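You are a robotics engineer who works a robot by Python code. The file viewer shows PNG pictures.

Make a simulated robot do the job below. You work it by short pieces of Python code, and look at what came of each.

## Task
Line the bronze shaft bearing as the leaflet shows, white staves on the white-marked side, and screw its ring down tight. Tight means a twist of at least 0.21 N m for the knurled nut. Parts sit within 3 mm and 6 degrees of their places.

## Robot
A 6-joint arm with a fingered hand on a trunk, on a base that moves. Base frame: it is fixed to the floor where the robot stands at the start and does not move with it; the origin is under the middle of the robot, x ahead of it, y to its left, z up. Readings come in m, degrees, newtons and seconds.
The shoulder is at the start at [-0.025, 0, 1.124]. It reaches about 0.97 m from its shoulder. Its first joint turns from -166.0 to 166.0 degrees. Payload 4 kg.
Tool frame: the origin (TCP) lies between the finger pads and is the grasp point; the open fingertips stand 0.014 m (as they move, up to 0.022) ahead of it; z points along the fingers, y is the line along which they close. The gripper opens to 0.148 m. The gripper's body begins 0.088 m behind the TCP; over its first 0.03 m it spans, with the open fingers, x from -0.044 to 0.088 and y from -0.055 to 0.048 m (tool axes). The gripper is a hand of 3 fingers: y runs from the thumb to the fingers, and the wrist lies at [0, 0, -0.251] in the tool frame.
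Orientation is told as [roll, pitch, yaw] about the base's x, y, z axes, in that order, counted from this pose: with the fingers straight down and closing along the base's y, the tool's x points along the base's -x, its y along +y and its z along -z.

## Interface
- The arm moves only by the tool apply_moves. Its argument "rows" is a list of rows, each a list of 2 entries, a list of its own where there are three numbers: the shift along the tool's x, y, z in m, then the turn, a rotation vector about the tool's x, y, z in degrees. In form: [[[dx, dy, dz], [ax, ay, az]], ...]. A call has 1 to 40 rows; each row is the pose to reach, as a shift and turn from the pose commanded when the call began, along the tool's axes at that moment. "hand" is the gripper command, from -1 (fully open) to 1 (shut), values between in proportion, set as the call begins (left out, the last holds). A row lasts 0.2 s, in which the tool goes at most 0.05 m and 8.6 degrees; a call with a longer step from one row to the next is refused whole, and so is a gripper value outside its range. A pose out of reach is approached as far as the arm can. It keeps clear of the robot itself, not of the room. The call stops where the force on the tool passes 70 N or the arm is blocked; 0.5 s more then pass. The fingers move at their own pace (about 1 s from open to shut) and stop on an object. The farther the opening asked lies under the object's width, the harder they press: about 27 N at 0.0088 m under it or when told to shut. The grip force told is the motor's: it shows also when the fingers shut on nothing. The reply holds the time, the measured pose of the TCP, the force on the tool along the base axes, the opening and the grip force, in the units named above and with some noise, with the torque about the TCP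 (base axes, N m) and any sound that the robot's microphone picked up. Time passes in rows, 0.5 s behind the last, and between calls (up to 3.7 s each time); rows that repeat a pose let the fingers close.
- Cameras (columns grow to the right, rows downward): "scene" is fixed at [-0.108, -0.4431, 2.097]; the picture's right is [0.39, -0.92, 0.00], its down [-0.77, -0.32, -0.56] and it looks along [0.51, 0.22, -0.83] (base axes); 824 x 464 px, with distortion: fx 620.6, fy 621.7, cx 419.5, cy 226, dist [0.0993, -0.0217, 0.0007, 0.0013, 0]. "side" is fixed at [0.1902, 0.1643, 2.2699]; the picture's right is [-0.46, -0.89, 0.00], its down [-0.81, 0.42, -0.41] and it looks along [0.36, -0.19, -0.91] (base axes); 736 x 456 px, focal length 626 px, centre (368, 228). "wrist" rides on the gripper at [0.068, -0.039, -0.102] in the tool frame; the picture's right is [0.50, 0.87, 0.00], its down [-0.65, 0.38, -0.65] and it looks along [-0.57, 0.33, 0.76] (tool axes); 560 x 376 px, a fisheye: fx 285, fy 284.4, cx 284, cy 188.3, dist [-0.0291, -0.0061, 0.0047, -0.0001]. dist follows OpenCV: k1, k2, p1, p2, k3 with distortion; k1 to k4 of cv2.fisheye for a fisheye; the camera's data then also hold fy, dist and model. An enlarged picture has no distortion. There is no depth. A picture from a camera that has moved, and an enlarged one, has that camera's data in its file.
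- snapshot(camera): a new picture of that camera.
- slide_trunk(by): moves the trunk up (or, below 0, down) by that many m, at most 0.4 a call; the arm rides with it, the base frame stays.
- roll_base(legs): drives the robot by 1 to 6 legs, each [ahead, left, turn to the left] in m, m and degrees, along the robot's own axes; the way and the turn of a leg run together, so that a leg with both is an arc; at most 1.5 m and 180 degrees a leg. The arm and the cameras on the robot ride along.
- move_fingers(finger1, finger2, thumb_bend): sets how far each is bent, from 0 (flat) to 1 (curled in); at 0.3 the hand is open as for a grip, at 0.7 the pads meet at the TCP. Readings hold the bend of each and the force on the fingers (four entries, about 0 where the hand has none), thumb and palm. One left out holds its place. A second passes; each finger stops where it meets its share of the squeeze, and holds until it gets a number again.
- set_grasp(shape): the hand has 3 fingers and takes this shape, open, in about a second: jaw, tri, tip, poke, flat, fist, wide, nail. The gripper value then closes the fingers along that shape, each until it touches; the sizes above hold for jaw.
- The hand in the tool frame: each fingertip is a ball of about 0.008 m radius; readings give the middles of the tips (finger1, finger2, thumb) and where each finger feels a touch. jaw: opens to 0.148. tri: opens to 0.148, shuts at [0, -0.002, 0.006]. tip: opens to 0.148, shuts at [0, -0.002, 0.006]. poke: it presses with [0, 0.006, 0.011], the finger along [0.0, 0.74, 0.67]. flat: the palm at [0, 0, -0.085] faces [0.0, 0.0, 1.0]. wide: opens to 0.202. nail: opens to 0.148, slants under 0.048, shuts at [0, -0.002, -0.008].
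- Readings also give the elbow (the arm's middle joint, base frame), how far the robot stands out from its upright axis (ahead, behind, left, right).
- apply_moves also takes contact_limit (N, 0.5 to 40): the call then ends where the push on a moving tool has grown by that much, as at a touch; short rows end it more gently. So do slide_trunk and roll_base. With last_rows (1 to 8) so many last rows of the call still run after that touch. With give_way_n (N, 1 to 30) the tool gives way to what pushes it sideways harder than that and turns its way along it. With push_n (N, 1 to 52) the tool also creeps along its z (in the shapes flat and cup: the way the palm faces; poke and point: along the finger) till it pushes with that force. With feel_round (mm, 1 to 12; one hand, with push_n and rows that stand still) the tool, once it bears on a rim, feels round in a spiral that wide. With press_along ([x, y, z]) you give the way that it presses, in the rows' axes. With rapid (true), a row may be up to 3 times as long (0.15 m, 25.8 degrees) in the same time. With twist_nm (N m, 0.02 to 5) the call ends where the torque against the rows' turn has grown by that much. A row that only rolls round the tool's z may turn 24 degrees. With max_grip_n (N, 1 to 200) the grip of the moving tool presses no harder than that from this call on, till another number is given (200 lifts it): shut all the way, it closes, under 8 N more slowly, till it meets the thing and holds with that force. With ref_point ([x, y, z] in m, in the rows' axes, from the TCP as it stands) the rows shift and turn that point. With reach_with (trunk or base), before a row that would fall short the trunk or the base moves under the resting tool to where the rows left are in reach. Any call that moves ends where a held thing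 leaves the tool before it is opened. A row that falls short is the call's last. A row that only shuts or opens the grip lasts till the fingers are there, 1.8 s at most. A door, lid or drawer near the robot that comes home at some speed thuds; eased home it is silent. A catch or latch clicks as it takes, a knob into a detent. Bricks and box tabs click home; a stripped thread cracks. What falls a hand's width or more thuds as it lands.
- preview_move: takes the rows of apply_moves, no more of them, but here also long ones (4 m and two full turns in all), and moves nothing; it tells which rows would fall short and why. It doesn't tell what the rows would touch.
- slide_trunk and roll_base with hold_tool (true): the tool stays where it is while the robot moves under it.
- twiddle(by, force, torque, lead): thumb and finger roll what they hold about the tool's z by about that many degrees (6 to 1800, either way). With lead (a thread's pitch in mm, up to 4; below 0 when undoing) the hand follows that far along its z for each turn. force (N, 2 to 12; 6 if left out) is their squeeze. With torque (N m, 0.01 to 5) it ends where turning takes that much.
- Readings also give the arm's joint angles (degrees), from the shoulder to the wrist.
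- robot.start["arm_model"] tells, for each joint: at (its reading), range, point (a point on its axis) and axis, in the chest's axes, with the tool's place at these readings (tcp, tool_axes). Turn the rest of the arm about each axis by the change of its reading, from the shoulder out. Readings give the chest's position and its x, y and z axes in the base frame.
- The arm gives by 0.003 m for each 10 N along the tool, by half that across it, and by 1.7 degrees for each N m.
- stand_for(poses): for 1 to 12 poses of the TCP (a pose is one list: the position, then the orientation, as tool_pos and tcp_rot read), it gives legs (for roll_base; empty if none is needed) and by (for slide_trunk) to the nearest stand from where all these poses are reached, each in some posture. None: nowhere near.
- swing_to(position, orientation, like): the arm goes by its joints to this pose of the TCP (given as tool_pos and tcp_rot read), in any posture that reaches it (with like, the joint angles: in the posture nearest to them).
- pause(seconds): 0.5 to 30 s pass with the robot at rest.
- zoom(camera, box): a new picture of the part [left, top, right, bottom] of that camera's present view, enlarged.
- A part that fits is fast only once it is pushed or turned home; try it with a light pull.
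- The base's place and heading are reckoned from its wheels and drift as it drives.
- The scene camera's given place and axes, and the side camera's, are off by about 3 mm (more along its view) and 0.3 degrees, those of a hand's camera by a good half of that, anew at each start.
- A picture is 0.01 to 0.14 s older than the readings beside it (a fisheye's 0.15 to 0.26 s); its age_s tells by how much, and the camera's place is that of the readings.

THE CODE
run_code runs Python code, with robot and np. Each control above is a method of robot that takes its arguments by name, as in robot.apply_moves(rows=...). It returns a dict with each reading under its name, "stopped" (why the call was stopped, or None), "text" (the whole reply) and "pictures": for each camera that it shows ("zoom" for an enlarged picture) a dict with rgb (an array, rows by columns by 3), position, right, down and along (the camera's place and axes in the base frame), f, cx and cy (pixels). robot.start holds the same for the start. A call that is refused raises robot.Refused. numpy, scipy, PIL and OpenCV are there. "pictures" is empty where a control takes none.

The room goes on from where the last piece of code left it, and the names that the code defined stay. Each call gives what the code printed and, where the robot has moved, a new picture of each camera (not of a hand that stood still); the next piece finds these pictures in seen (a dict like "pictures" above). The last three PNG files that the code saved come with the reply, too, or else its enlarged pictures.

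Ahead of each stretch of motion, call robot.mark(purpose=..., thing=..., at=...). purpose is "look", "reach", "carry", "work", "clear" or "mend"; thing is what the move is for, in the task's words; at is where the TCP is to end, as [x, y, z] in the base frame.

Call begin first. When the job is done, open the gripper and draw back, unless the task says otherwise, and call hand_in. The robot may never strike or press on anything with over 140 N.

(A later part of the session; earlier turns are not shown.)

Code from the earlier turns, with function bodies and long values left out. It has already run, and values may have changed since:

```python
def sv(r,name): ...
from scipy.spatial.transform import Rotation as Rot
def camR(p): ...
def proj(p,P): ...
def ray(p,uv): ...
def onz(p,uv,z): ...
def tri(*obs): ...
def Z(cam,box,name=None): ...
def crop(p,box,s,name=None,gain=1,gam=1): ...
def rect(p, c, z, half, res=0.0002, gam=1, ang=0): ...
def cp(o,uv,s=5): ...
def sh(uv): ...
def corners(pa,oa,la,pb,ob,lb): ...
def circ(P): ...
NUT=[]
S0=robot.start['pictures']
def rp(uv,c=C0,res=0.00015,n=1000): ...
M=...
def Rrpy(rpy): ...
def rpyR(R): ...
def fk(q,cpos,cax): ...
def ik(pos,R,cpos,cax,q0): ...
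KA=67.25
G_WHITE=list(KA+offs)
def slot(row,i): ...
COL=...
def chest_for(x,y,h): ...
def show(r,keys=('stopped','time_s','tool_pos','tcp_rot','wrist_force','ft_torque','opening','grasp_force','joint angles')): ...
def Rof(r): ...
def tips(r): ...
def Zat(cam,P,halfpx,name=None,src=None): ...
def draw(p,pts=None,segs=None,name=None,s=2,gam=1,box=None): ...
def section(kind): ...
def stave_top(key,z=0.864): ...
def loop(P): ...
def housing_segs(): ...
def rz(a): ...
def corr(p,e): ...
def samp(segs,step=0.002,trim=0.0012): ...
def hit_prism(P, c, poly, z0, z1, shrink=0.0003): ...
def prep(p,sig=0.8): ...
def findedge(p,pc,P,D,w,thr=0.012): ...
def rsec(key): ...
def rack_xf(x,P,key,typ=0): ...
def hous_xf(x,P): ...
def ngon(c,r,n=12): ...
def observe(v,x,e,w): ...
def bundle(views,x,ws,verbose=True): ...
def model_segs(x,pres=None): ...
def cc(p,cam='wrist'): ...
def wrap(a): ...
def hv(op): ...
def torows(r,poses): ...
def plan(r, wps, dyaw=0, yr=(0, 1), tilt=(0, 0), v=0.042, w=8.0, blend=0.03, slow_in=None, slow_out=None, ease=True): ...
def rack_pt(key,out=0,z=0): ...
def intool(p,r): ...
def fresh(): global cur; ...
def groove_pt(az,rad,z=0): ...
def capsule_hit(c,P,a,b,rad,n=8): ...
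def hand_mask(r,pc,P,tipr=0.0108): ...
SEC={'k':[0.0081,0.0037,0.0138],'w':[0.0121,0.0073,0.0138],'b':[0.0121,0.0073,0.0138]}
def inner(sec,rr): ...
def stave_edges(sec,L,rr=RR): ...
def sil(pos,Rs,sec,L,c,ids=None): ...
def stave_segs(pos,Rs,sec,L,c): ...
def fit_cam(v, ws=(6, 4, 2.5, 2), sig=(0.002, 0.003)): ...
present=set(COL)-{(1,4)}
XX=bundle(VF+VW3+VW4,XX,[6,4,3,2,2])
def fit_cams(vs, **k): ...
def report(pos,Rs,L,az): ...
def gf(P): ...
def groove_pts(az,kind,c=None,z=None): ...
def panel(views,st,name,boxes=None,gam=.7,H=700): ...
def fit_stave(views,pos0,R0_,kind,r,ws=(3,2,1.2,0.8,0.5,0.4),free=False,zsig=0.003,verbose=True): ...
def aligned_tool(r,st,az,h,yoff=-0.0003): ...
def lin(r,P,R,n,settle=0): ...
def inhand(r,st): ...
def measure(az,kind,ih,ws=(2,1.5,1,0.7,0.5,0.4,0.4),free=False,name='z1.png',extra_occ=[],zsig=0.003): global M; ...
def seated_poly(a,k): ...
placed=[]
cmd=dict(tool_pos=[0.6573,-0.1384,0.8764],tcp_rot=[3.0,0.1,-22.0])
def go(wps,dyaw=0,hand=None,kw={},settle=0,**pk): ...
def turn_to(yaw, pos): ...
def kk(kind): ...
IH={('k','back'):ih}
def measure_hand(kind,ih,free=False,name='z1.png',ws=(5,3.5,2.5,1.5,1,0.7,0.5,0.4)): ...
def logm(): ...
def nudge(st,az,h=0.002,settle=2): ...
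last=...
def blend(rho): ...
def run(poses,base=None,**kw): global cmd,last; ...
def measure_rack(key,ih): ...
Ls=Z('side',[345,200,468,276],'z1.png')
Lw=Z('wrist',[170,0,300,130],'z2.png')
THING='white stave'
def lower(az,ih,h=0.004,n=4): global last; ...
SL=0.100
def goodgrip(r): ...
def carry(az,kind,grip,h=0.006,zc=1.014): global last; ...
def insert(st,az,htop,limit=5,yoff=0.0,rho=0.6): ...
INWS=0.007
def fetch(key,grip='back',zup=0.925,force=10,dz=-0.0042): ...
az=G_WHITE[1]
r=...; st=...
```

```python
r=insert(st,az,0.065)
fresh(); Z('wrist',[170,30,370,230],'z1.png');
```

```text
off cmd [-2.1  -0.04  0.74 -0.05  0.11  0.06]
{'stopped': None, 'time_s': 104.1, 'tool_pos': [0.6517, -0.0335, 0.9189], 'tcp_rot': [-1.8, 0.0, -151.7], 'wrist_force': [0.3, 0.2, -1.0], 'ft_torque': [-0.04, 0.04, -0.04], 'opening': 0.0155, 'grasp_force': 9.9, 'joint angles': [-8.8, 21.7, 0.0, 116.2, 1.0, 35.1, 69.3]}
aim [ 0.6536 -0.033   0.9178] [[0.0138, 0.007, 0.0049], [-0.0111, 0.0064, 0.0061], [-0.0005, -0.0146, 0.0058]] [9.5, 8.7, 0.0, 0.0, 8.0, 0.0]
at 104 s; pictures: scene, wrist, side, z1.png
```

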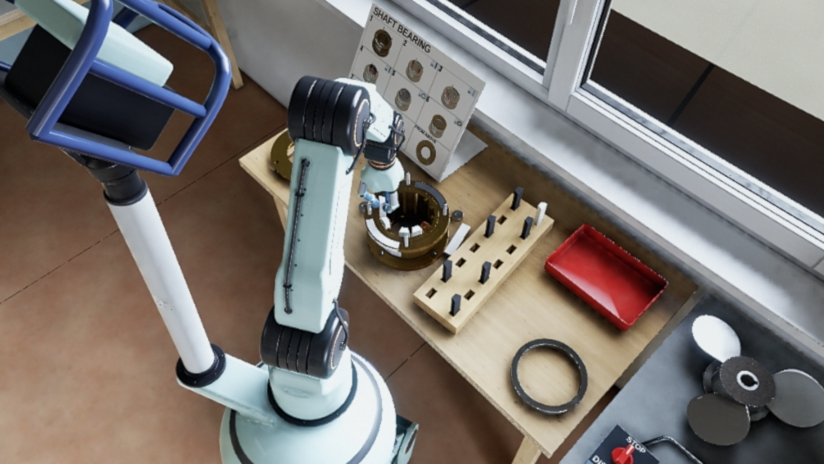

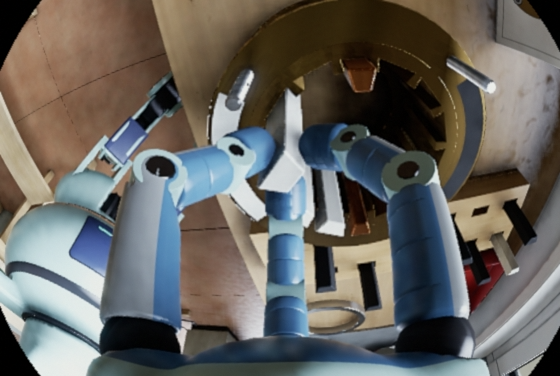

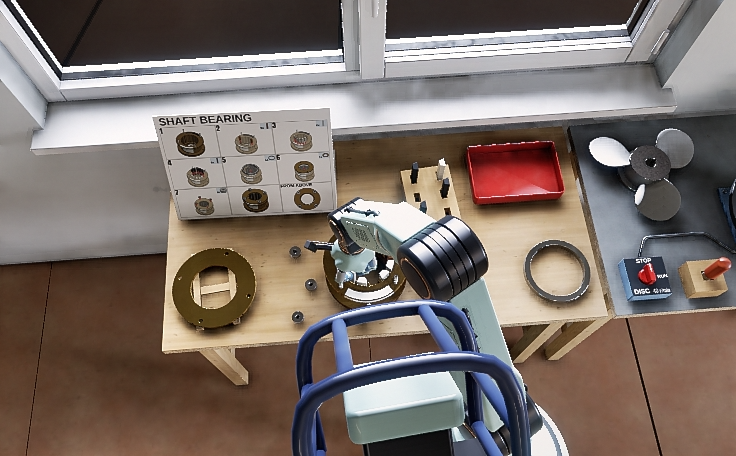

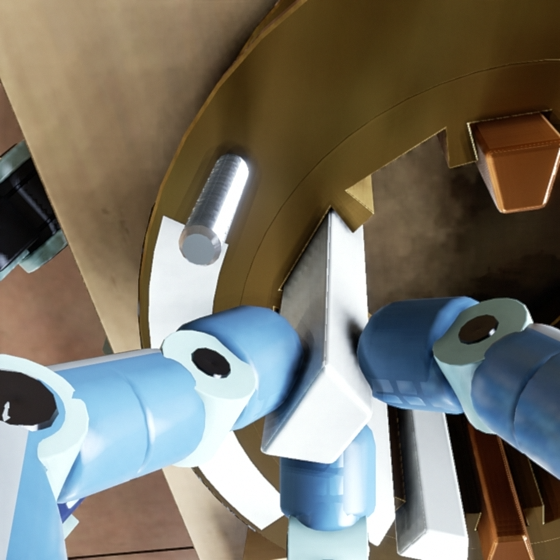

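```python
placed.append((az,'w'))
az=G_WHITE[0]
r=fetch((1,6))
if goodgrip(r):
    r=carry(az,'w','back'); st=measure(az,'w',IH['s','back'],ws=(4,3,2,1.2,1.2,1,0.7,0.5,0.4)); logm(); print(inhand(last,st)[0])
```

```text
off cmd [ 0.39 -0.22 -0.3   0.25  0.13 -0.03]
off cmd [ 0.33 -0.19 -0.36  0.21  0.11 -0.12]
{'stopped': None, 'time_s': 111.1, 'tool_pos': [0.8273, -0.3765, 0.8616], 'tcp_rot': [0.2, 0.2, -18.4], 'wrist_force': [-1.1, -0.1, 0.3], 'ft_torque': [0.0, 0.0, 0.01], 'opening': 0.0117, 'grasp_force': 10.1, 'joint angles': [23.9, 56.6, 0.0, 57.1, 3.7, 59.4, -97.6]}
[ 0.8269 -0.3763  0.862 ] [[0.0139, 0.0073, 0.005], [-0.0128, 0.0064, 0.0071], [-0.0002, -0.0108, 0.0049]] [[0.0092, 0.0059, 0.0064], [-0.0082, 0.0057, 0.006], [-0.0002, -0.0055, 0.0068]] [6.4, 6.5, 0.1, 0.1, 6.1, 0.0]
in hand guess [ 0.5 -5.8 -5.8] [ 0.1 -7.2 95.4]
off cmd [ 0.4   0.06 -1.25  0.02  0.26  0.27]
{'stopped': None, 'time_s': 117.6, 'tool_pos': [0.6801, -0.0214, 0.9579], 'tcp_rot': [1.1, 0.2, -179.3], 'wrist_force': [-0.2, -0.8, 0.0], 'ft_torque': [-0.01, -0.01, 0.03], 'opening': 0.0131, 'grasp_force': 9.9, 'joint angles': [-11.5, 20.2, 0.0, 109.8, -4.0, 42.5, 103.1]}
[[0.0139, 0.0073, 0.005], [-0.0128, 0.0064, 0.0071], [0.0002, -0.0111, 0.0055]] [10.0, 9.7, 0.0, 0.0, 7.4, 0.0]
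cam wrist 99 0.1 [-0.91 -0.37  0.36] [ 0.009 -0.014 -0.039]
cam scene 125 0.2 [-0.13  0.07 -0.26] [ 0.004  0.004 -0.001]
cam side 18 0.06 [ 0.08 -0.03  0.  ] [0.006 0.015 0.   ]
stave fit [(70, 0.13), (40, 0.07), (24, 0.63), (35, 0.28)] [ 0.03 -0.02  0.13 -0.05]
top in groove frame [  1.16   0.69 106.74] bottom [1.74 2.29 6.75] rot [ 0.91 -0.34  1.22]
[ 0.0013 -0.0065 -0.0079]
at 118 s; pictures: scene, wrist, side, z1.png
```

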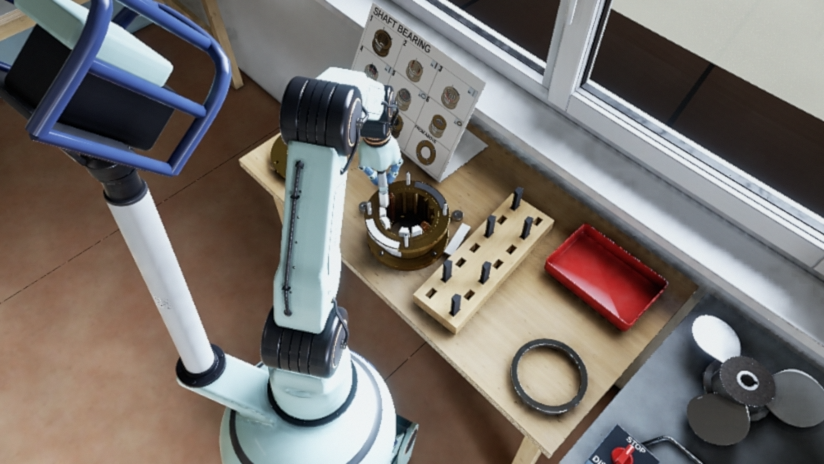

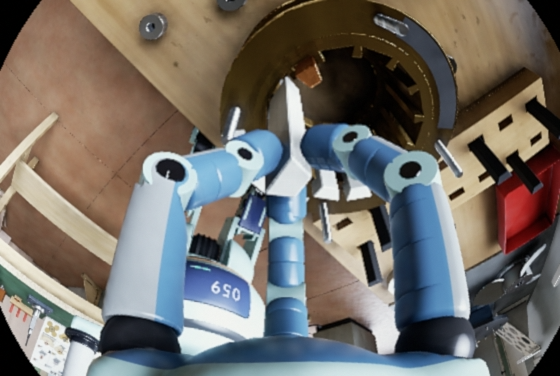

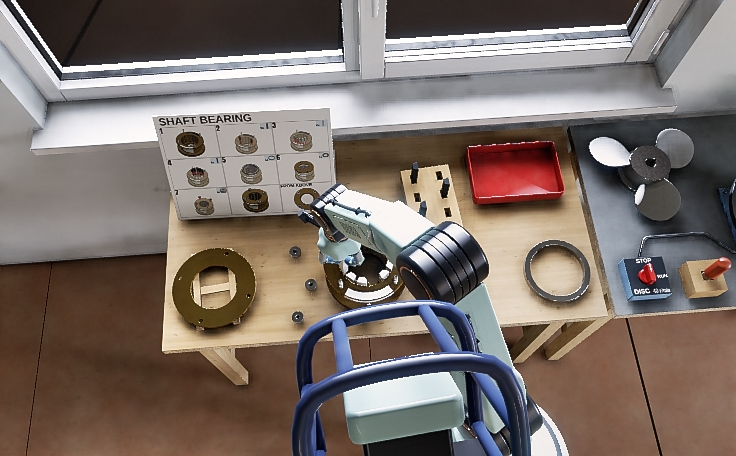

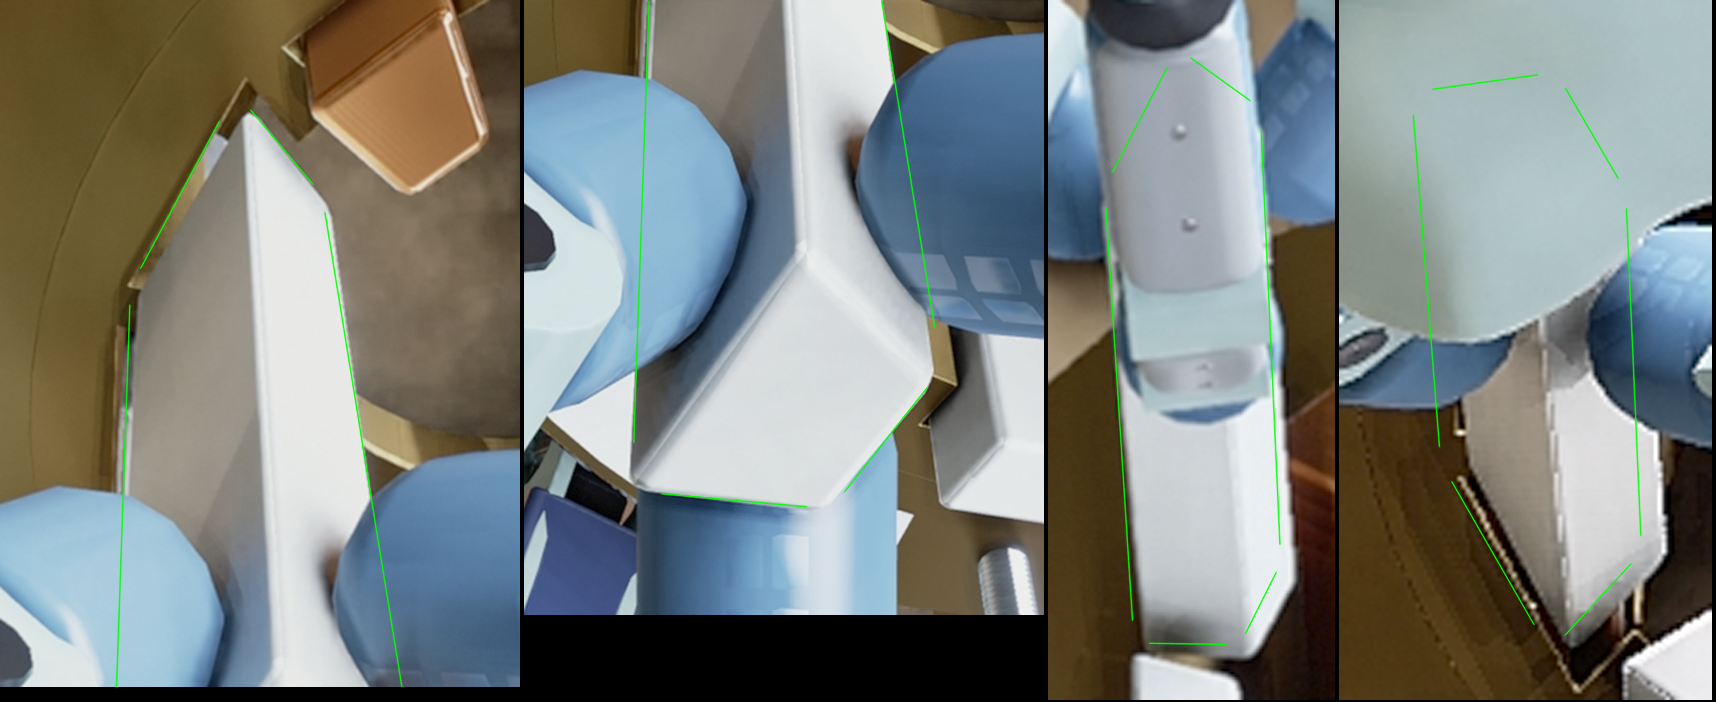

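```python
def score(views,st,r):
    tot=0; n=0
    for p,pc in views:
        P,D,ids=sil(*st[:4],pc['position']); dist=((P-pc['position'])@pc['along']).mean(); k=1e-3*pc['f']/dist; fx=dist>0.5
        q,nn,ok=findedge(p,pc,P,D,max(2,0.6*k),thr=0.008); uv=proj(pc,P); H,W=p['rgb'].shape[:2]
        vis=~hand_mask(r,pc,P)&(uv[:,0]>6)&(uv[:,0]<W-6)&(uv[:,1]>6)&(uv[:,1]<H-6)
        e=np.abs(((uv-q)*nn).sum(1))/k; s=np.where(ok,np.exp(-0.5*(e/(0.3 if fx else 0.12))**2),0); w=0.6 if fx else 1
        tot+=w*s[vis].sum(); n+=w*vis.sum()
    return tot/n
def multifit(views,pos0,Rs0,kind,r,az):
    Rg=rz(az-KA+XX[3]-90); res=[]
    for dx,dy in [(0,0),(1.5,0),(-1.5,0),(0,1.5),(0,-1.5),(0,-3),(1.5,-2),(-1.5,-2),(0,3)]:
        R1=Rot.from_rotvec(Rg@np.array([dy,-dx,0])*0.01).as_matrix()@Rs0
        s=fit_stave(views,pos0,R1,kind,r,ws=(2,1.2,1,0.7,0.5,0.4),verbose=False); res.append((score(views,s,r),s))
        if len(res)>=3 and sorted(x[0] for x in res)[-2]>0.72: break
    res.sort(key=lambda x:-x[0]); print('scores',[round(x[0],2) for x in res])
    for sc,s in res[:2]: report(s[0],s[1],s[3],az)
    panel(views,res[0][1],'z1.png'); return res[0][1]
st=multifit(M['views'],M['pos0'],M['Rs0'],'w',last,az)
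```

```text
scores [np.float64(0.76), np.float64(0.76), np.float64(0.76)]
top in groove frame [ -0.74  -0.4  104.41] bottom [0.58 0.29 4.42] rot [ 0.4  -0.76 -0.81]
top in groove frame [ -0.74  -0.39 104.41] bottom [0.59 0.29 4.42] rot [ 0.4  -0.76 -0.81]
at 118 s; pictures: z1.png
```

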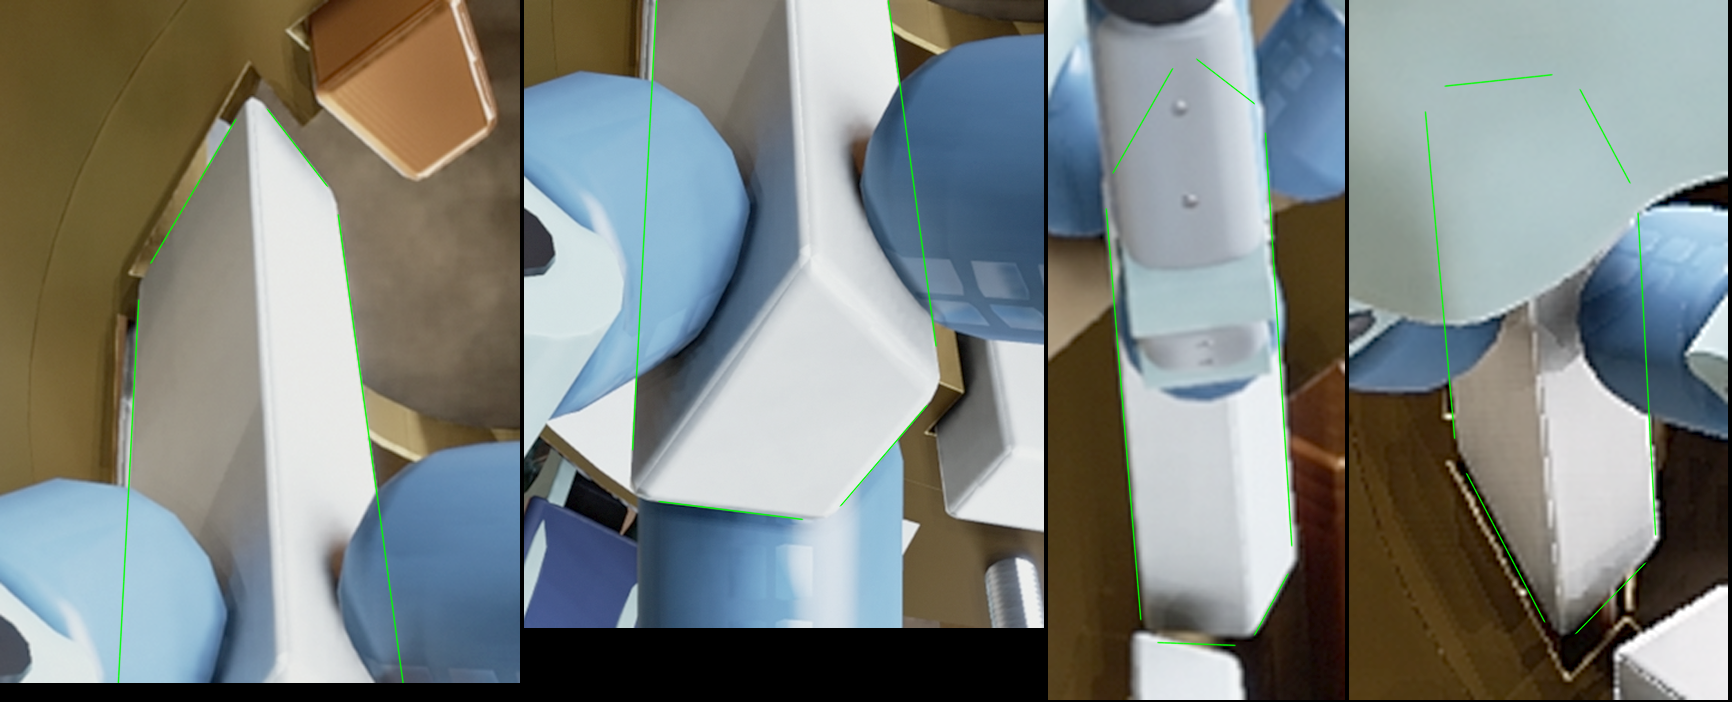

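```python
Rg=rz(az-KA+XX[3]-90); st=(st[0]+Rg@np.array([0.0004,0.0002,0.0012]),*st[1:])
r=insert(st,az,0.041)
fresh(); Z('wrist',[170,30,370,230],'z1.png');
```

```text
off cmd [ 0.26  0.62 -1.07 -0.07 -0.15  0.31]
{'stopped': None, 'time_s': 121.3, 'tool_pos': [0.6805, -0.0204, 0.8929], 'tcp_rot': [1.4, -0.4, -178.2], 'wrist_force': [0.5, 0.0, 0.1], 'ft_torque': [0.02, 0.0, 0.0], 'opening': 0.0127, 'grasp_force': 10.0, 'joint angles': [-11.3, 27.8, 0.0, 110.5, -4.9, 35.0, 103.2]}
aim [ 0.6804 -0.0212  0.8933] [[0.0139, 0.0073, 0.005], [-0.0128, 0.0069, 0.0052], [0.0002, -0.0111, 0.0055]] [10.3, 10.3, 0.0, 0.0, 6.5, 0.0]
at 121 s; pictures: scene, wrist, side, z1.png
```

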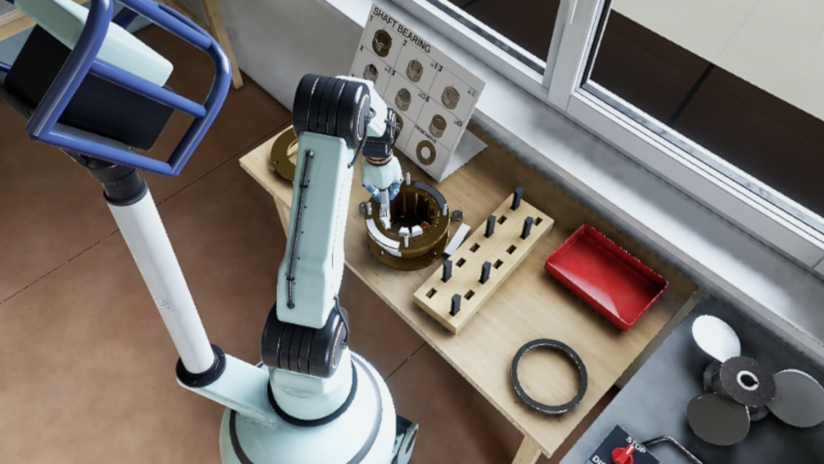

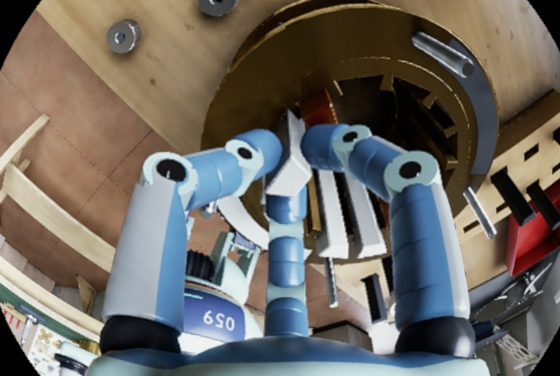

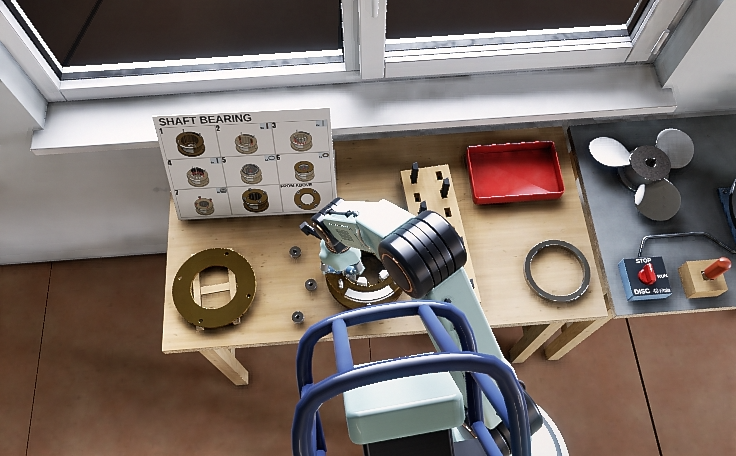

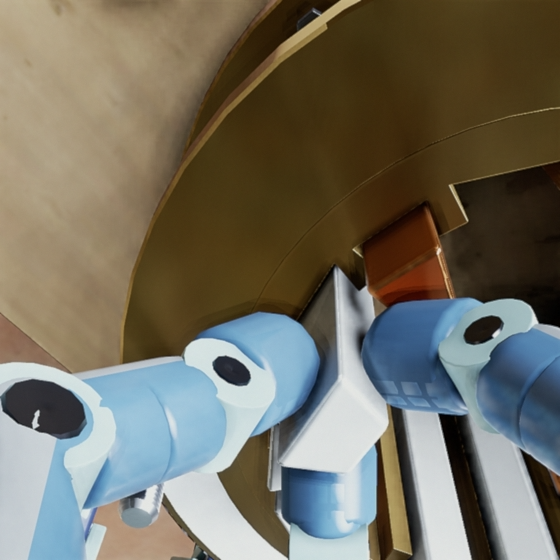

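```python
placed.append((az,'w'))
Sc=Zat('scene',[0.74,-0.2,0.77],60,'z1.png'); pc=cc(Sc,'scene')
def Wfix(P):
    # a point measured in the first, uncorrected fixed-camera frame -> present frame
    return tri(*[(cc(S0[c],c),proj(S0[c],P)[0]) for c in ('scene','side')])[0]
print('table z',[Wfix(P).round(4) for P in [(0.8448,0.1362,0.7574),(0.6146,0.0826,0.7563),(0.4173,-0.4811,0.7552)]])
NUTS=[Wfix(n) for n in NUT]; print(np.array(NUTS)); print(XX[:11])
print('leaflet',[Wfix(P).round(3) for P in [(1.1778,0.2336,1.0165),(0.9971,-0.1495,1.0273),(0.8718,-0.0901,0.7565)]])
print('leaflet foot',onz(cc(S0['scene'],'scene'),(487,146),0.757),'near left',onz(cc(S0['side'],'side'),(179,220),0.757),'top left',tri((cc(S0['side'],'side'),(152,117)),(cc(S0['scene'],'scene'),(374,2))))
print('rack corners',[Wfix(P).round(4) for P in [(0.8803,-0.2889,0.7949),(0.8404,-0.413,0.7934)]])
print('table back',onz(cc(S0['side'],'side'),(420,135),0.757),onz(cc(S0['side'],'side'),(567,126),0.757))
```

```text
table z [array([0.852 , 0.1348, 0.7583]), array([0.621 , 0.0813, 0.7573]), array([ 0.4223, -0.4812,  0.7585])]
[[ 0.8163  0.0559  0.7719]
 [ 0.7163  0.0576  0.7723]
 [ 0.6546  0.1223  0.7725]
 [ 0.7848 -0.1785  0.7742]]
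[  0.681   -0.0814   0.8589  67.4494   0.6893  -0.2644   0.8662 -18.271    0.0552   0.0701   0.0694]
leaflet [array([1.186, 0.233, 1.017]), array([ 1.002, -0.151,  1.03 ]), array([ 0.878, -0.092,  0.758])]
leaflet foot [ 1.0491 -0.1683  0.757 ] near left [1.0454 0.2925 0.757 ] top left (array([1.1855, 0.2327, 1.0174]), array([2.01, 2.01]))
rack corners [array([ 0.8861, -0.2904,  0.7976]), array([ 0.8458, -0.4143,  0.7965])]
table back [ 0.9833 -0.4079  0.757 ] [ 0.8172 -0.7956  0.757 ]
at 121 s; pictures: z1.png
```

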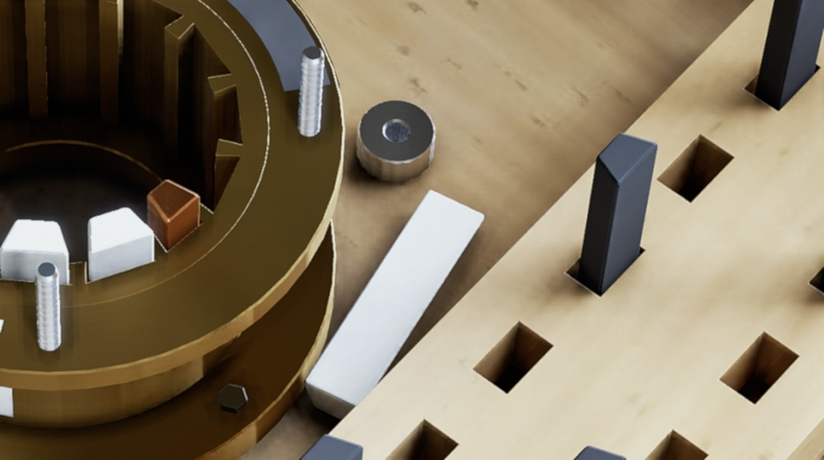

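```python
TZ=0.7585
cs=[onz(pc,u,TZ+0.0137) for u in [(431,189),(486,215),(355,407),(304,381)]]; cs=np.array(cs); print(cs,np.linalg.norm(cs[0]-cs[1]),np.linalg.norm(cs[0]-cs[3]))
ax=(cs[0]+cs[1]-cs[2]-cs[3]); ax/=np.linalg.norm(ax); print(np.degrees(np.arctan2(ax[1],ax[0])))
# stave frame lying: y (outward) up, z toward the far end
Rl=np.c_[np.cross([0,0,1],ax),[0,0,1],ax]; far=(cs[0]+cs[1])/2
Ls2=Ls; vs=[(Sc,pc),(Ls,cc(Ls,'side')),(Lw,cc(Lw))]
for (p,c_),n in zip(vs,['a','b','c']): pass
panel(vs,(far,Rl,SEC['w'],SL),'z2.png',gam=1)
print('nut',onz(pc,(396,131),0.7735))
import matplotlib
```

```text
[[ 0.7653 -0.1999  0.7722]
 [ 0.7622 -0.2233  0.7722]
 [ 0.6637 -0.2081  0.7722]
 [ 0.6669 -0.1867  0.7722]] 0.023550045544873933 0.09930148480995939
-8.21218206006688
nut [ 0.7845 -0.1784  0.7735]
Traceback (most recent call last):
  File "code65", line 11, in <module>
    import matplotlib
ModuleNotFoundError: No module named 'matplotlib'
at 121 s; pictures: z2.png
```

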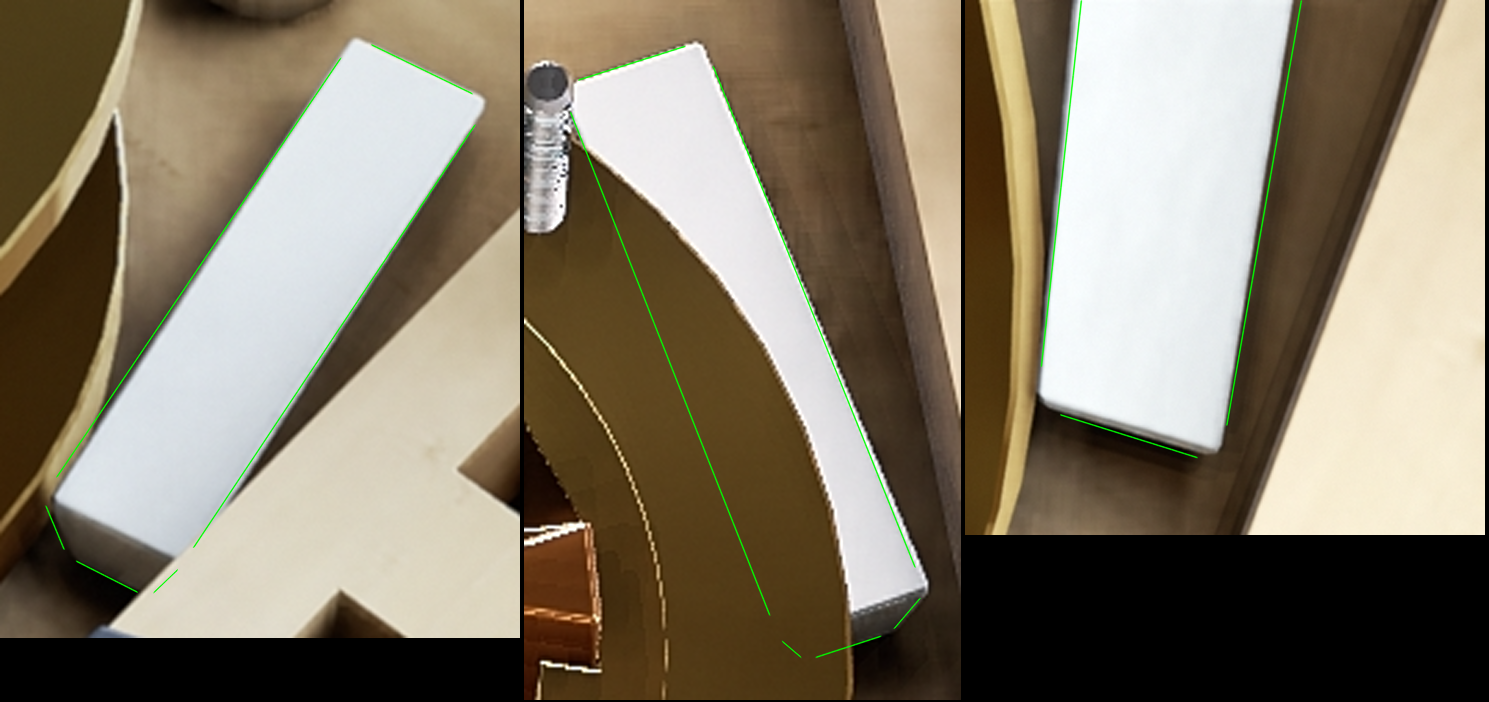

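```python
def sd_box(P,c,Rb,half):
    q=np.abs((P-c)@Rb)-half; return np.linalg.norm(np.maximum(q,0),axis=1)+np.minimum(q.max(1),0)
def sd_cyl(P,c,rad,z0,z1):
    q=np.c_[np.linalg.norm(P[:,:2]-c[:2],axis=1)-rad,np.abs(P[:,2]-(z0+z1)/2)-(z1-z0)/2]; return np.linalg.norm(np.maximum(q,0),axis=1)+np.minimum(q.max(1),0)
def stud(k): return hous_xf(XX,0.0913*rz(45+90*k)[:,0])
def env(P):
    Rk=rz(XX[7]); d={}
    d['flange']=sd_cyl(P,XX[:3],0.104,XX[2]-0.012,XX[2]); d['body']=sd_cyl(P,XX[:3],0.08,TZ,XX[2]); d['foot']=sd_cyl(P,XX[:3],0.104,TZ,TZ+0.016); d['staves']=sd_cyl(P,XX[:3],0.067,XX[2],XX[2]+0.02)
    d['stud']=np.min([sd_cyl(P,stud(k),0.004,XX[2],XX[2]+0.0455) for k in range(4)],0)
    c=np.array([0.8861,-0.2904,0])+Rk@np.array([-0.1935,-0.0652,0]); c[2]=(TZ+0.797)/2
    d['rack']=sd_box(P,c,Rk,np.array([0.1935,0.0652,(0.797-TZ)/2]))
    if present: d['racked']=np.min([sd_box(P,rack_pt(k,-0.007,-0.05),Rk,np.array([0.0124,0.007,0.05])) for k in present],0)
    d['nut']=np.min([sd_cyl(P,n,0.0143,TZ,0.774) for n in NUTS],0)
    a=np.array([0.878,-0.092,0.758]); b=np.array([1.0454,0.2925,0.758]); t=np.array([1.002,-0.151,1.03]); e1=(b-a)/np.linalg.norm(b-a); e2=t-a; e2-=e1*(e2@e1); h=np.linalg.norm(e2); e2/=h
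    d['leaflet']=sd_box(P,a+e1*0.21+e2*h/2,np.c_[e1,e2,np.cross(e1,e2)],np.array([0.21,h/2,0.003]))
    d['table']=P[:,2]-TZ
    return d
def hand_spheres(rho):
    S=[]
    for u in np.array([[.866,.5,0],[-.866,.5,0],[0,-1,0]]):
        k=np.clip((0.082-rho)/0.07,0,1); tp=u*rho+[0,0,0.006]; j1=tp+u*0.018*k+[0,0,-0.02+0.006*k]; j2=u*(0.068-0.017*k)+[0,0,-0.041]; b=u*0.04+[0,0,-0.09]
        S+=[(*tp,0.0085,0)]
        for a_,b_,r0,r1 in [(tp,j1,0.009,0.0105),(j1,j2,0.0105,0.012),(j2,b,0.012,0.014),(b,b+[0,0,-0.05],0.016,0.016)]:
            S+=[(*(a_*(1-s)+b_*s),r0*(1-s)+r1*s,1) for s in np.linspace(0.25,1,4)]
    for z in np.arange(-0.095,-0.2,-0.012):
        S+=[(0.038*np.cos(a),0.038*np.sin(a),z,0.012,2) for a in np.arange(18)*np.pi/9]
    S+=[(0,0,z,0.058,3) for z in (-0.22,-0.25)]
    S+=[(0.072,-0.042,-0.107,0.018,4),(0.058,-0.034,-0.125,0.013,4),(0.045,-0.026,-0.14,0.013,4)]
    return np.array(S)
def clear(poses,rho,skip=()):
    S=hand_spheres(rho); out={}
    for i,(P,R) in enumerate(poses):
        for k,v in env(S[:,:3]@R.T+P).items():
            v=v-S[:,3]; j=v.argmin()
            if k not in skip and (k not in out or v[j]<out[k][0]/1000): out[k]=(round(v[j]*1000,1),i,['tip','link','body','wrist','cam'][int(S[j,4])])
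    return {k:(float(v[0]),*v[1:]) for k,v in out.items() if v[0]<30}
def leanR(yaw,az_lean,beta):
    # wrist leans toward azimuth az_lean by beta
    d=rz(az_lean)[:,0]; return Rot.from_rotvec(np.cross([0,0,1],d)*np.radians(beta)).as_matrix()@Rrpy([0,0,yaw])
def tip_pose(xy,R,h,rho=0.0095):
    # TCP so that the lowest fingertip's underside stands at height h
    T=np.array([[.866*rho,.5*rho,.006],[-.866*rho,.5*rho,.006],[0,-rho,.006]])@R.T
    c=R@np.array([0,0,0.006]); return np.array([xy[0]-c[0],xy[1]-c[1],h+0.008-T[:,2].min()])
AZS=-8.2; start=far[:2]-ax[:2]*0.014; print(start)
def drag_xy(s):
    return start+ax[:2]*s+np.array([-ax[1],ax[0]])*0.020*np.clip((s-0.10)/0.125,0,1)**1.3
def drag_beta(s): return np.interp(s,[0,0.05,0.10,0.225],[8,5,-2,-26])
ss=np.linspace(0,0.225,19)
DR=[(tip_pose(drag_xy(s),leanR(142,AZS,drag_beta(s)),TZ+0.0137),leanR(142,AZS,drag_beta(s))) for s in ss]
print('drag',clear(DR,0.0095))
down=[(DR[0][0]+[0,0,z],DR[0][1]) for z in np.linspace(0,0.15,31)]; print('descent',clear(down,0.0095))
for P,R in DR[::3]:
    q,e=ik(P,R,np.array(last['chest position']),last['chest axes'],[10,45,0,70,0,50,110]); print(P,q.round(0),round(e,4))
for beta in (25,30,35,40):
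    R=leanR(202,AZS+180,beta); P=np.array([0.90,-0.219,TZ+0.0085+0.0118*np.sin(np.radians(beta))])-R@np.array([0,0,0.006]); print(beta,clear([(P,R)],0.0235),ik(P,R,np.array(last['chest position']),last['chest axes'],[10,45,0,70,0,30,50]))
```

```text
[ 0.7499 -0.2096]
drag {'flange': (9.8, 0, 'link'), 'foot': (26.0, 0, 'link'), 'stud': (13.0, 0, 'body'), 'rack': (-1.1, 0, 'link'), 'racked': (10.6, 0, 'link'), 'nut': (4.0, 2, 'link'), 'table': (13.2, 0, 'tip')}
descent {'flange': (8.7, 3, 'link'), 'foot': (26.0, 0, 'link'), 'stud': (13.0, 0, 'body'), 'rack': (-1.1, 0, 'link'), 'racked': (10.6, 8, 'link'), 'nut': (8.0, 0, 'link'), 'table': (13.2, 0, 'tip')}
[ 0.7508 -0.2097  0.7868] [ 10.  51.   0.  84.   1.  45. 116.] 0.0
[ 0.7876 -0.215   0.7866] [ 10.  54.   0.  77.   2.  48. 116.] 0.0
[ 0.8243 -0.2203  0.7863] [ 10.  56.   0.  71.   2.  47. 116.] 0.0
[ 0.861  -0.2246  0.7869] [ 10.  58.   0.  67.   2.  43. 116.] 0.0
[ 0.8981 -0.2248  0.788 ] [ 10.  59.   0.  65.   3.  36. 116.] 0.0
[ 0.9354 -0.2237  0.7889] [  9.  61.   0.  63.   3.  30. 116.] 0.0
[ 0.9729 -0.2216  0.7898] [  8.  63.   0.  59.   3.  24. 117.] 0.0
25 {'rack': (7.5, 0, 'link'), 'racked': (29.5, 0, 'link'), 'leaflet': (27.2, 0, 'cam'), 'table': (-0.0, 0, 'tip')} (array([ 9.2232, 55.081 ,  0.    , 81.3082,  8.5992, 11.1581, 50.7001]), np.float64(6.847701019006648e-14))
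30 {'rack': (6.3, 0, 'link'), 'racked': (29.3, 0, 'link'), 'table': (-0.0, 0, 'tip')} (array([   9.2579,   54.1676,    0.    ,   86.0323, -142.2564,   -2.8304,  201.5492]), np.float64(3.128387061314213e-15))
35 {'stud': (24.4, 0, 'wrist'), 'rack': (5.7, 0, 'link'), 'racked': (29.3, 0, 'link'), 'table': (-0.0, 0, 'tip')} (array([  9.2694,  53.8035,   0.    ,  90.092 , -15.4241,  -6.7122,  74.7272]), np.float64(2.5832265312113655e-11))
40 {'flange': (26.2, 0, 'body'), 'stud': (6.5, 0, 'wrist'), 'rack': (5.3, 0, 'link'), 'racked': (29.3, 0, 'link'), 'table': (-0.0, 0, 'tip')} (array([  9.2838,  53.9684,   0.    ,  93.5004,  -6.972 , -15.1554,  66.2828]), np.float64(5.798006241444956e-13))
at 121 s; pictures: none, as the robot has not moved
```

```python
start=far[:2]-ax[:2]*0.013+np.array([0,0.001])
for yaw in (150,156,162):
  for b0 in (3,6):
    def drag_beta(s): return np.interp(s,[0,0.05,0.10,0.225],[b0,b0-1,-3,-24])
    DR=[(tip_pose(drag_xy(s),leanR(yaw,AZS,drag_beta(s)),TZ+0.0137),leanR(yaw,AZS,drag_beta(s))) for s in ss]
    down=[(DR[0][0]+[0,0,z],DR[0][1]) for z in np.linspace(0,0.15,31)]
    print(yaw,b0,clear(DR+down,0.0095,skip=('table','foot')))
```

```text
150 3 {'flange': (12.5, 0, 'body'), 'body': (27.1, 0, 'body'), 'stud': (5.6, 23, 'body'), 'rack': (3.1, 19, 'link'), 'racked': (14.2, 19, 'body'), 'nut': (2.9, 2, 'link')}
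150 6 {'flange': (14.3, 22, 'link'), 'stud': (10.2, 0, 'body'), 'rack': (3.0, 19, 'link'), 'racked': (15.1, 0, 'body'), 'nut': (3.0, 2, 'link')}
156 3 {'flange': (7.5, 25, 'link'), 'body': (26.7, 0, 'body'), 'stud': (5.7, 23, 'body'), 'rack': (5.6, 0, 'link'), 'racked': (14.2, 19, 'body'), 'nut': (2.7, 2, 'link')}
156 6 {'flange': (9.5, 25, 'link'), 'stud': (9.8, 23, 'body'), 'rack': (5.6, 19, 'link'), 'racked': (15.0, 19, 'body'), 'nut': (2.8, 2, 'link')}
162 3 {'flange': (2.5, 25, 'link'), 'body': (26.5, 25, 'link'), 'stud': (6.8, 0, 'body'), 'rack': (8.4, 0, 'link'), 'racked': (14.5, 19, 'body'), 'nut': (2.6, 2, 'link')}
162 6 {'flange': (4.5, 25, 'link'), 'body': (28.5, 25, 'link'), 'stud': (10.3, 0, 'body'), 'rack': (8.4, 0, 'link'), 'racked': (15.2, 0, 'body'), 'nut': (2.8, 2, 'link')}
at 121 s; pictures: none, as the robot has not moved
```

```python
THING='fallen white stave'
yawD=155; b0=6
def drag_beta(s): return np.interp(s,[0,0.05,0.10,0.225],[b0,b0-1,-3,-24])
DR=[(tip_pose(drag_xy(s),leanR(yawD,AZS,drag_beta(s)),TZ+0.0137),leanR(yawD,AZS,drag_beta(s))) for s in ss]
P0,Rd=DR[0]; tl=np.degrees(Rot.from_matrix(Rd@Rrpy([0,0,yawD]).T).as_rotvec())[:2]; p0=np.array(cmd['tool_pos'])
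robot.mark(purpose='mend',thing=THING,at=P0.tolist())
r=go([[p0[0],p0[1],0.945],[P0[0],P0[1],0.945],[P0[0],P0[1],0.925]],dyaw=turn_to(yawD,P0),tilt=tl,hand=hv(0.036),yr=(0.15,0.95),blend=[0.02,0.015],slow_out=0.006,slow_in=0.012)
r=go([P0+[0,0,0.010]],dyaw=wrap(yawD-cmd['tcp_rot'][2]),tilt=tl,hand=hv(0.004),slow_out=0.008,slow_in=0.005); show(r); print(r['fingertips'],P0)
Zat('scene',[0.75,-0.21,0.78],50,'z1.png'); Z('wrist',[150,20,420,290],'z2.png');
```

```text
off cmd [-0.74  0.94 -0.3   0.06  0.26 -0.11]
off cmd [-0.24 -0.16 -0.75  0.01  0.17 -0.11]
{'stopped': None, 'time_s': 125.8, 'tool_pos': [0.7513, -0.209, 0.7961], 'tcp_rot': [1.8, -5.9, 154.8], 'wrist_force': [-0.3, -0.1, -0.5], 'ft_torque': [0.02, -0.03, -0.03], 'opening': 0.0051, 'grasp_force': 0.0, 'joint angles': [10.5, 48.9, 0.0, 86.8, 1.4, 43.0, 103.1]}
[[0.0069, 0.0044, 0.0052], [-0.0076, 0.004, 0.0056], [-0.0001, -0.0093, 0.0045]] [ 0.7515 -0.2088  0.7868]
at 126 s; pictures: scene, wrist, side, z1.png, z2.png
```

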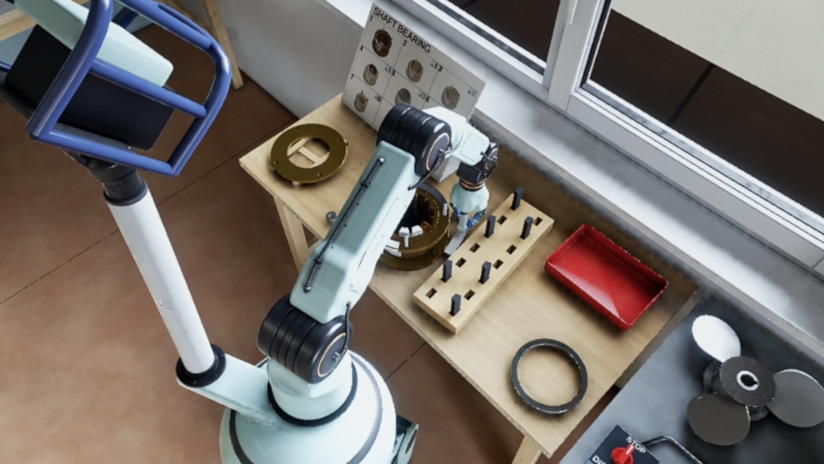

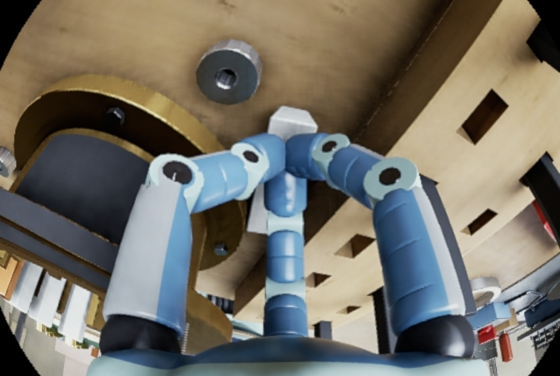

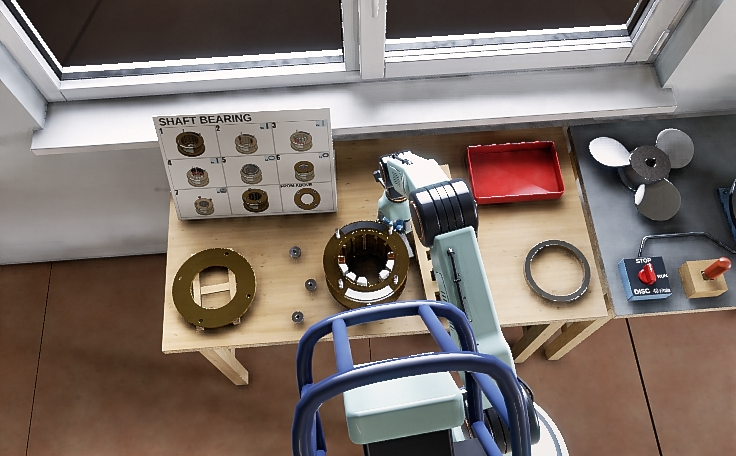

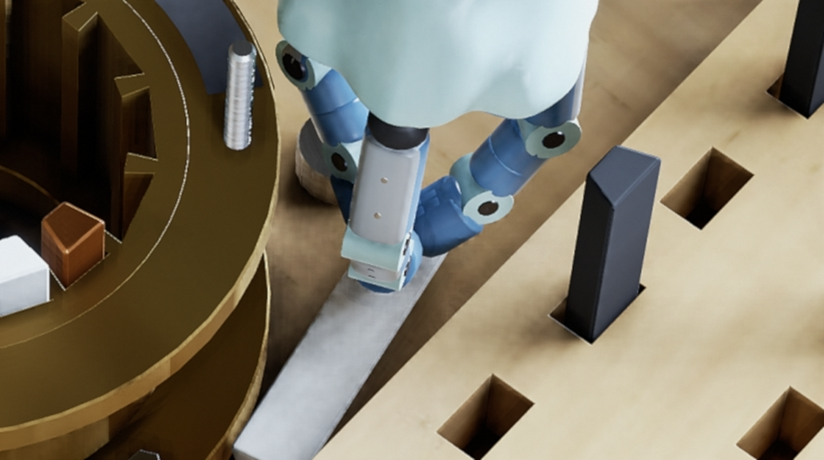

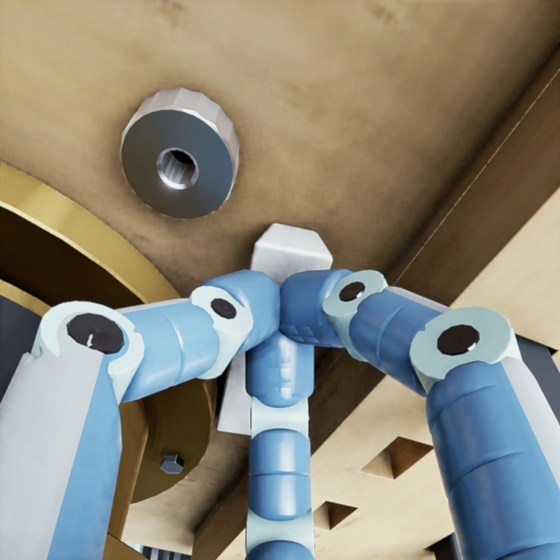

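```python
robot.mark(purpose='mend',thing=THING,at=DR[5][0].tolist())
p0=np.array(cmd['tool_pos'])
r=run([(p0-[0,0,z],Rof(cmd)) for z in (0.004,0.007,0.009,0.011,0.013,0.015)],base=cmd,contact_limit=3); show(r); print(r['fingertips'],r.get('touch'),r['finger forces'])
def drag_pose(s): R=leanR(yawD,AZS,drag_beta(s)); return tip_pose(drag_xy(s),R,TZ+0.0137),R
if r['stopped']:
    dz=cmd['tool_pos'][2]-P0[2]; print('touch height',dz)
    poses=[(drag_pose(s)[0]+[0,0,dz],drag_pose(s)[1]) for s in (0.0,0.003,0.009,0.017,0.027,0.038,0.049,0.06)]
    r=run(poses,base=cmd,push_n=3.5,press_along=(Rof(cmd).T@[0,0,-1]).tolist()); print(r['text'])
Zat('scene',[0.78,-0.21,0.78],50,'z1.png'); Z('wrist',[150,20,420,290],'z2.png');
```

```text
STOPPED stopped in row 4: the force on the tool changed by as much as was asked; the commanded pose now lies on the row's line, as far along as the tool got
off cmd [-0.3   0.36 -0.    0.01  0.14 -0.09]
{'stopped': "stopped in row 4: the force on the tool changed by as much as was asked; the commanded pose now lies on the row's line, as far along as the tool got", 'time_s': 127.1, 'tool_pos': [0.7512, -0.2085, 0.7898], 'tcp_rot': [1.8, -5.9, 154.8], 'wrist_force': [0.3, -0.8, 0.1], 'ft_torque': [0.03, -0.03, -0.05], 'opening': 0.0031, 'grasp_force': 0.0, 'joint angles': [10.5, 49.6, 0.0, 86.6, 1.5, 42.4, 103.1]}
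[[0.0077, 0.0049, 0.0061], [-0.0096, 0.0047, 0.0058], [0.0003, -0.01, 0.0068]] [[0.0091, -0.0001, 0.0147], None, [0.0052, -0.011, 0.0153]] [1.2, 0.0, 0.0, 0.1, 0.6, 0.1]
touch height 0.0029531238131056403
off cmd [-0.95 -0.13 -4.63 -0.13  0.22 -0.16]
time_s: 129.2
tool_pos: [0.8097, -0.2175, 0.7849]
tcp_rot: [1.2, -3.4, 154.8]
wrist_force: [0.2, -0.5, 0.3]
ft_torque: [-0.02, -0.06, 0.01]
opening: 0.0041
grasp_force: 0.0
shape: jaw
bend: [0.69, 0.69, 0.69]
finger forces: [0.0, 0.1, 0.1, 0.0, 0.1, 0.1]
fingertips: [[0.0077, 0.0049, 0.0061], [-0.0096, 0.0047, 0.0058], [0.0003, -0.01, 0.0068]]
joint angles: [10.3, 55.9, 0.0, 72.7, 1.6, 47.4, 103.3]
elbow: [0.566, -0.1639, 1.2581]
joints allow a turn about the tool's z of: [70.0, -270.0]
trunk travel left (down, up): [-0.274, 0.043]
robot x, y, heading: [0.2405, -0.1037, -0.4]
stands out: [0.683, 0.279, 0.35, 0.26]
chest position: [0.1874, -0.1044, 1.1274]
chest axes: [[0.991, -0.0062, -0.1335], [0.0062, 1.0, 0.0], [0.1335, -0.0008, 0.991]]
at 129 s; pictures: scene, wrist, side, z1.png, z2.png
```

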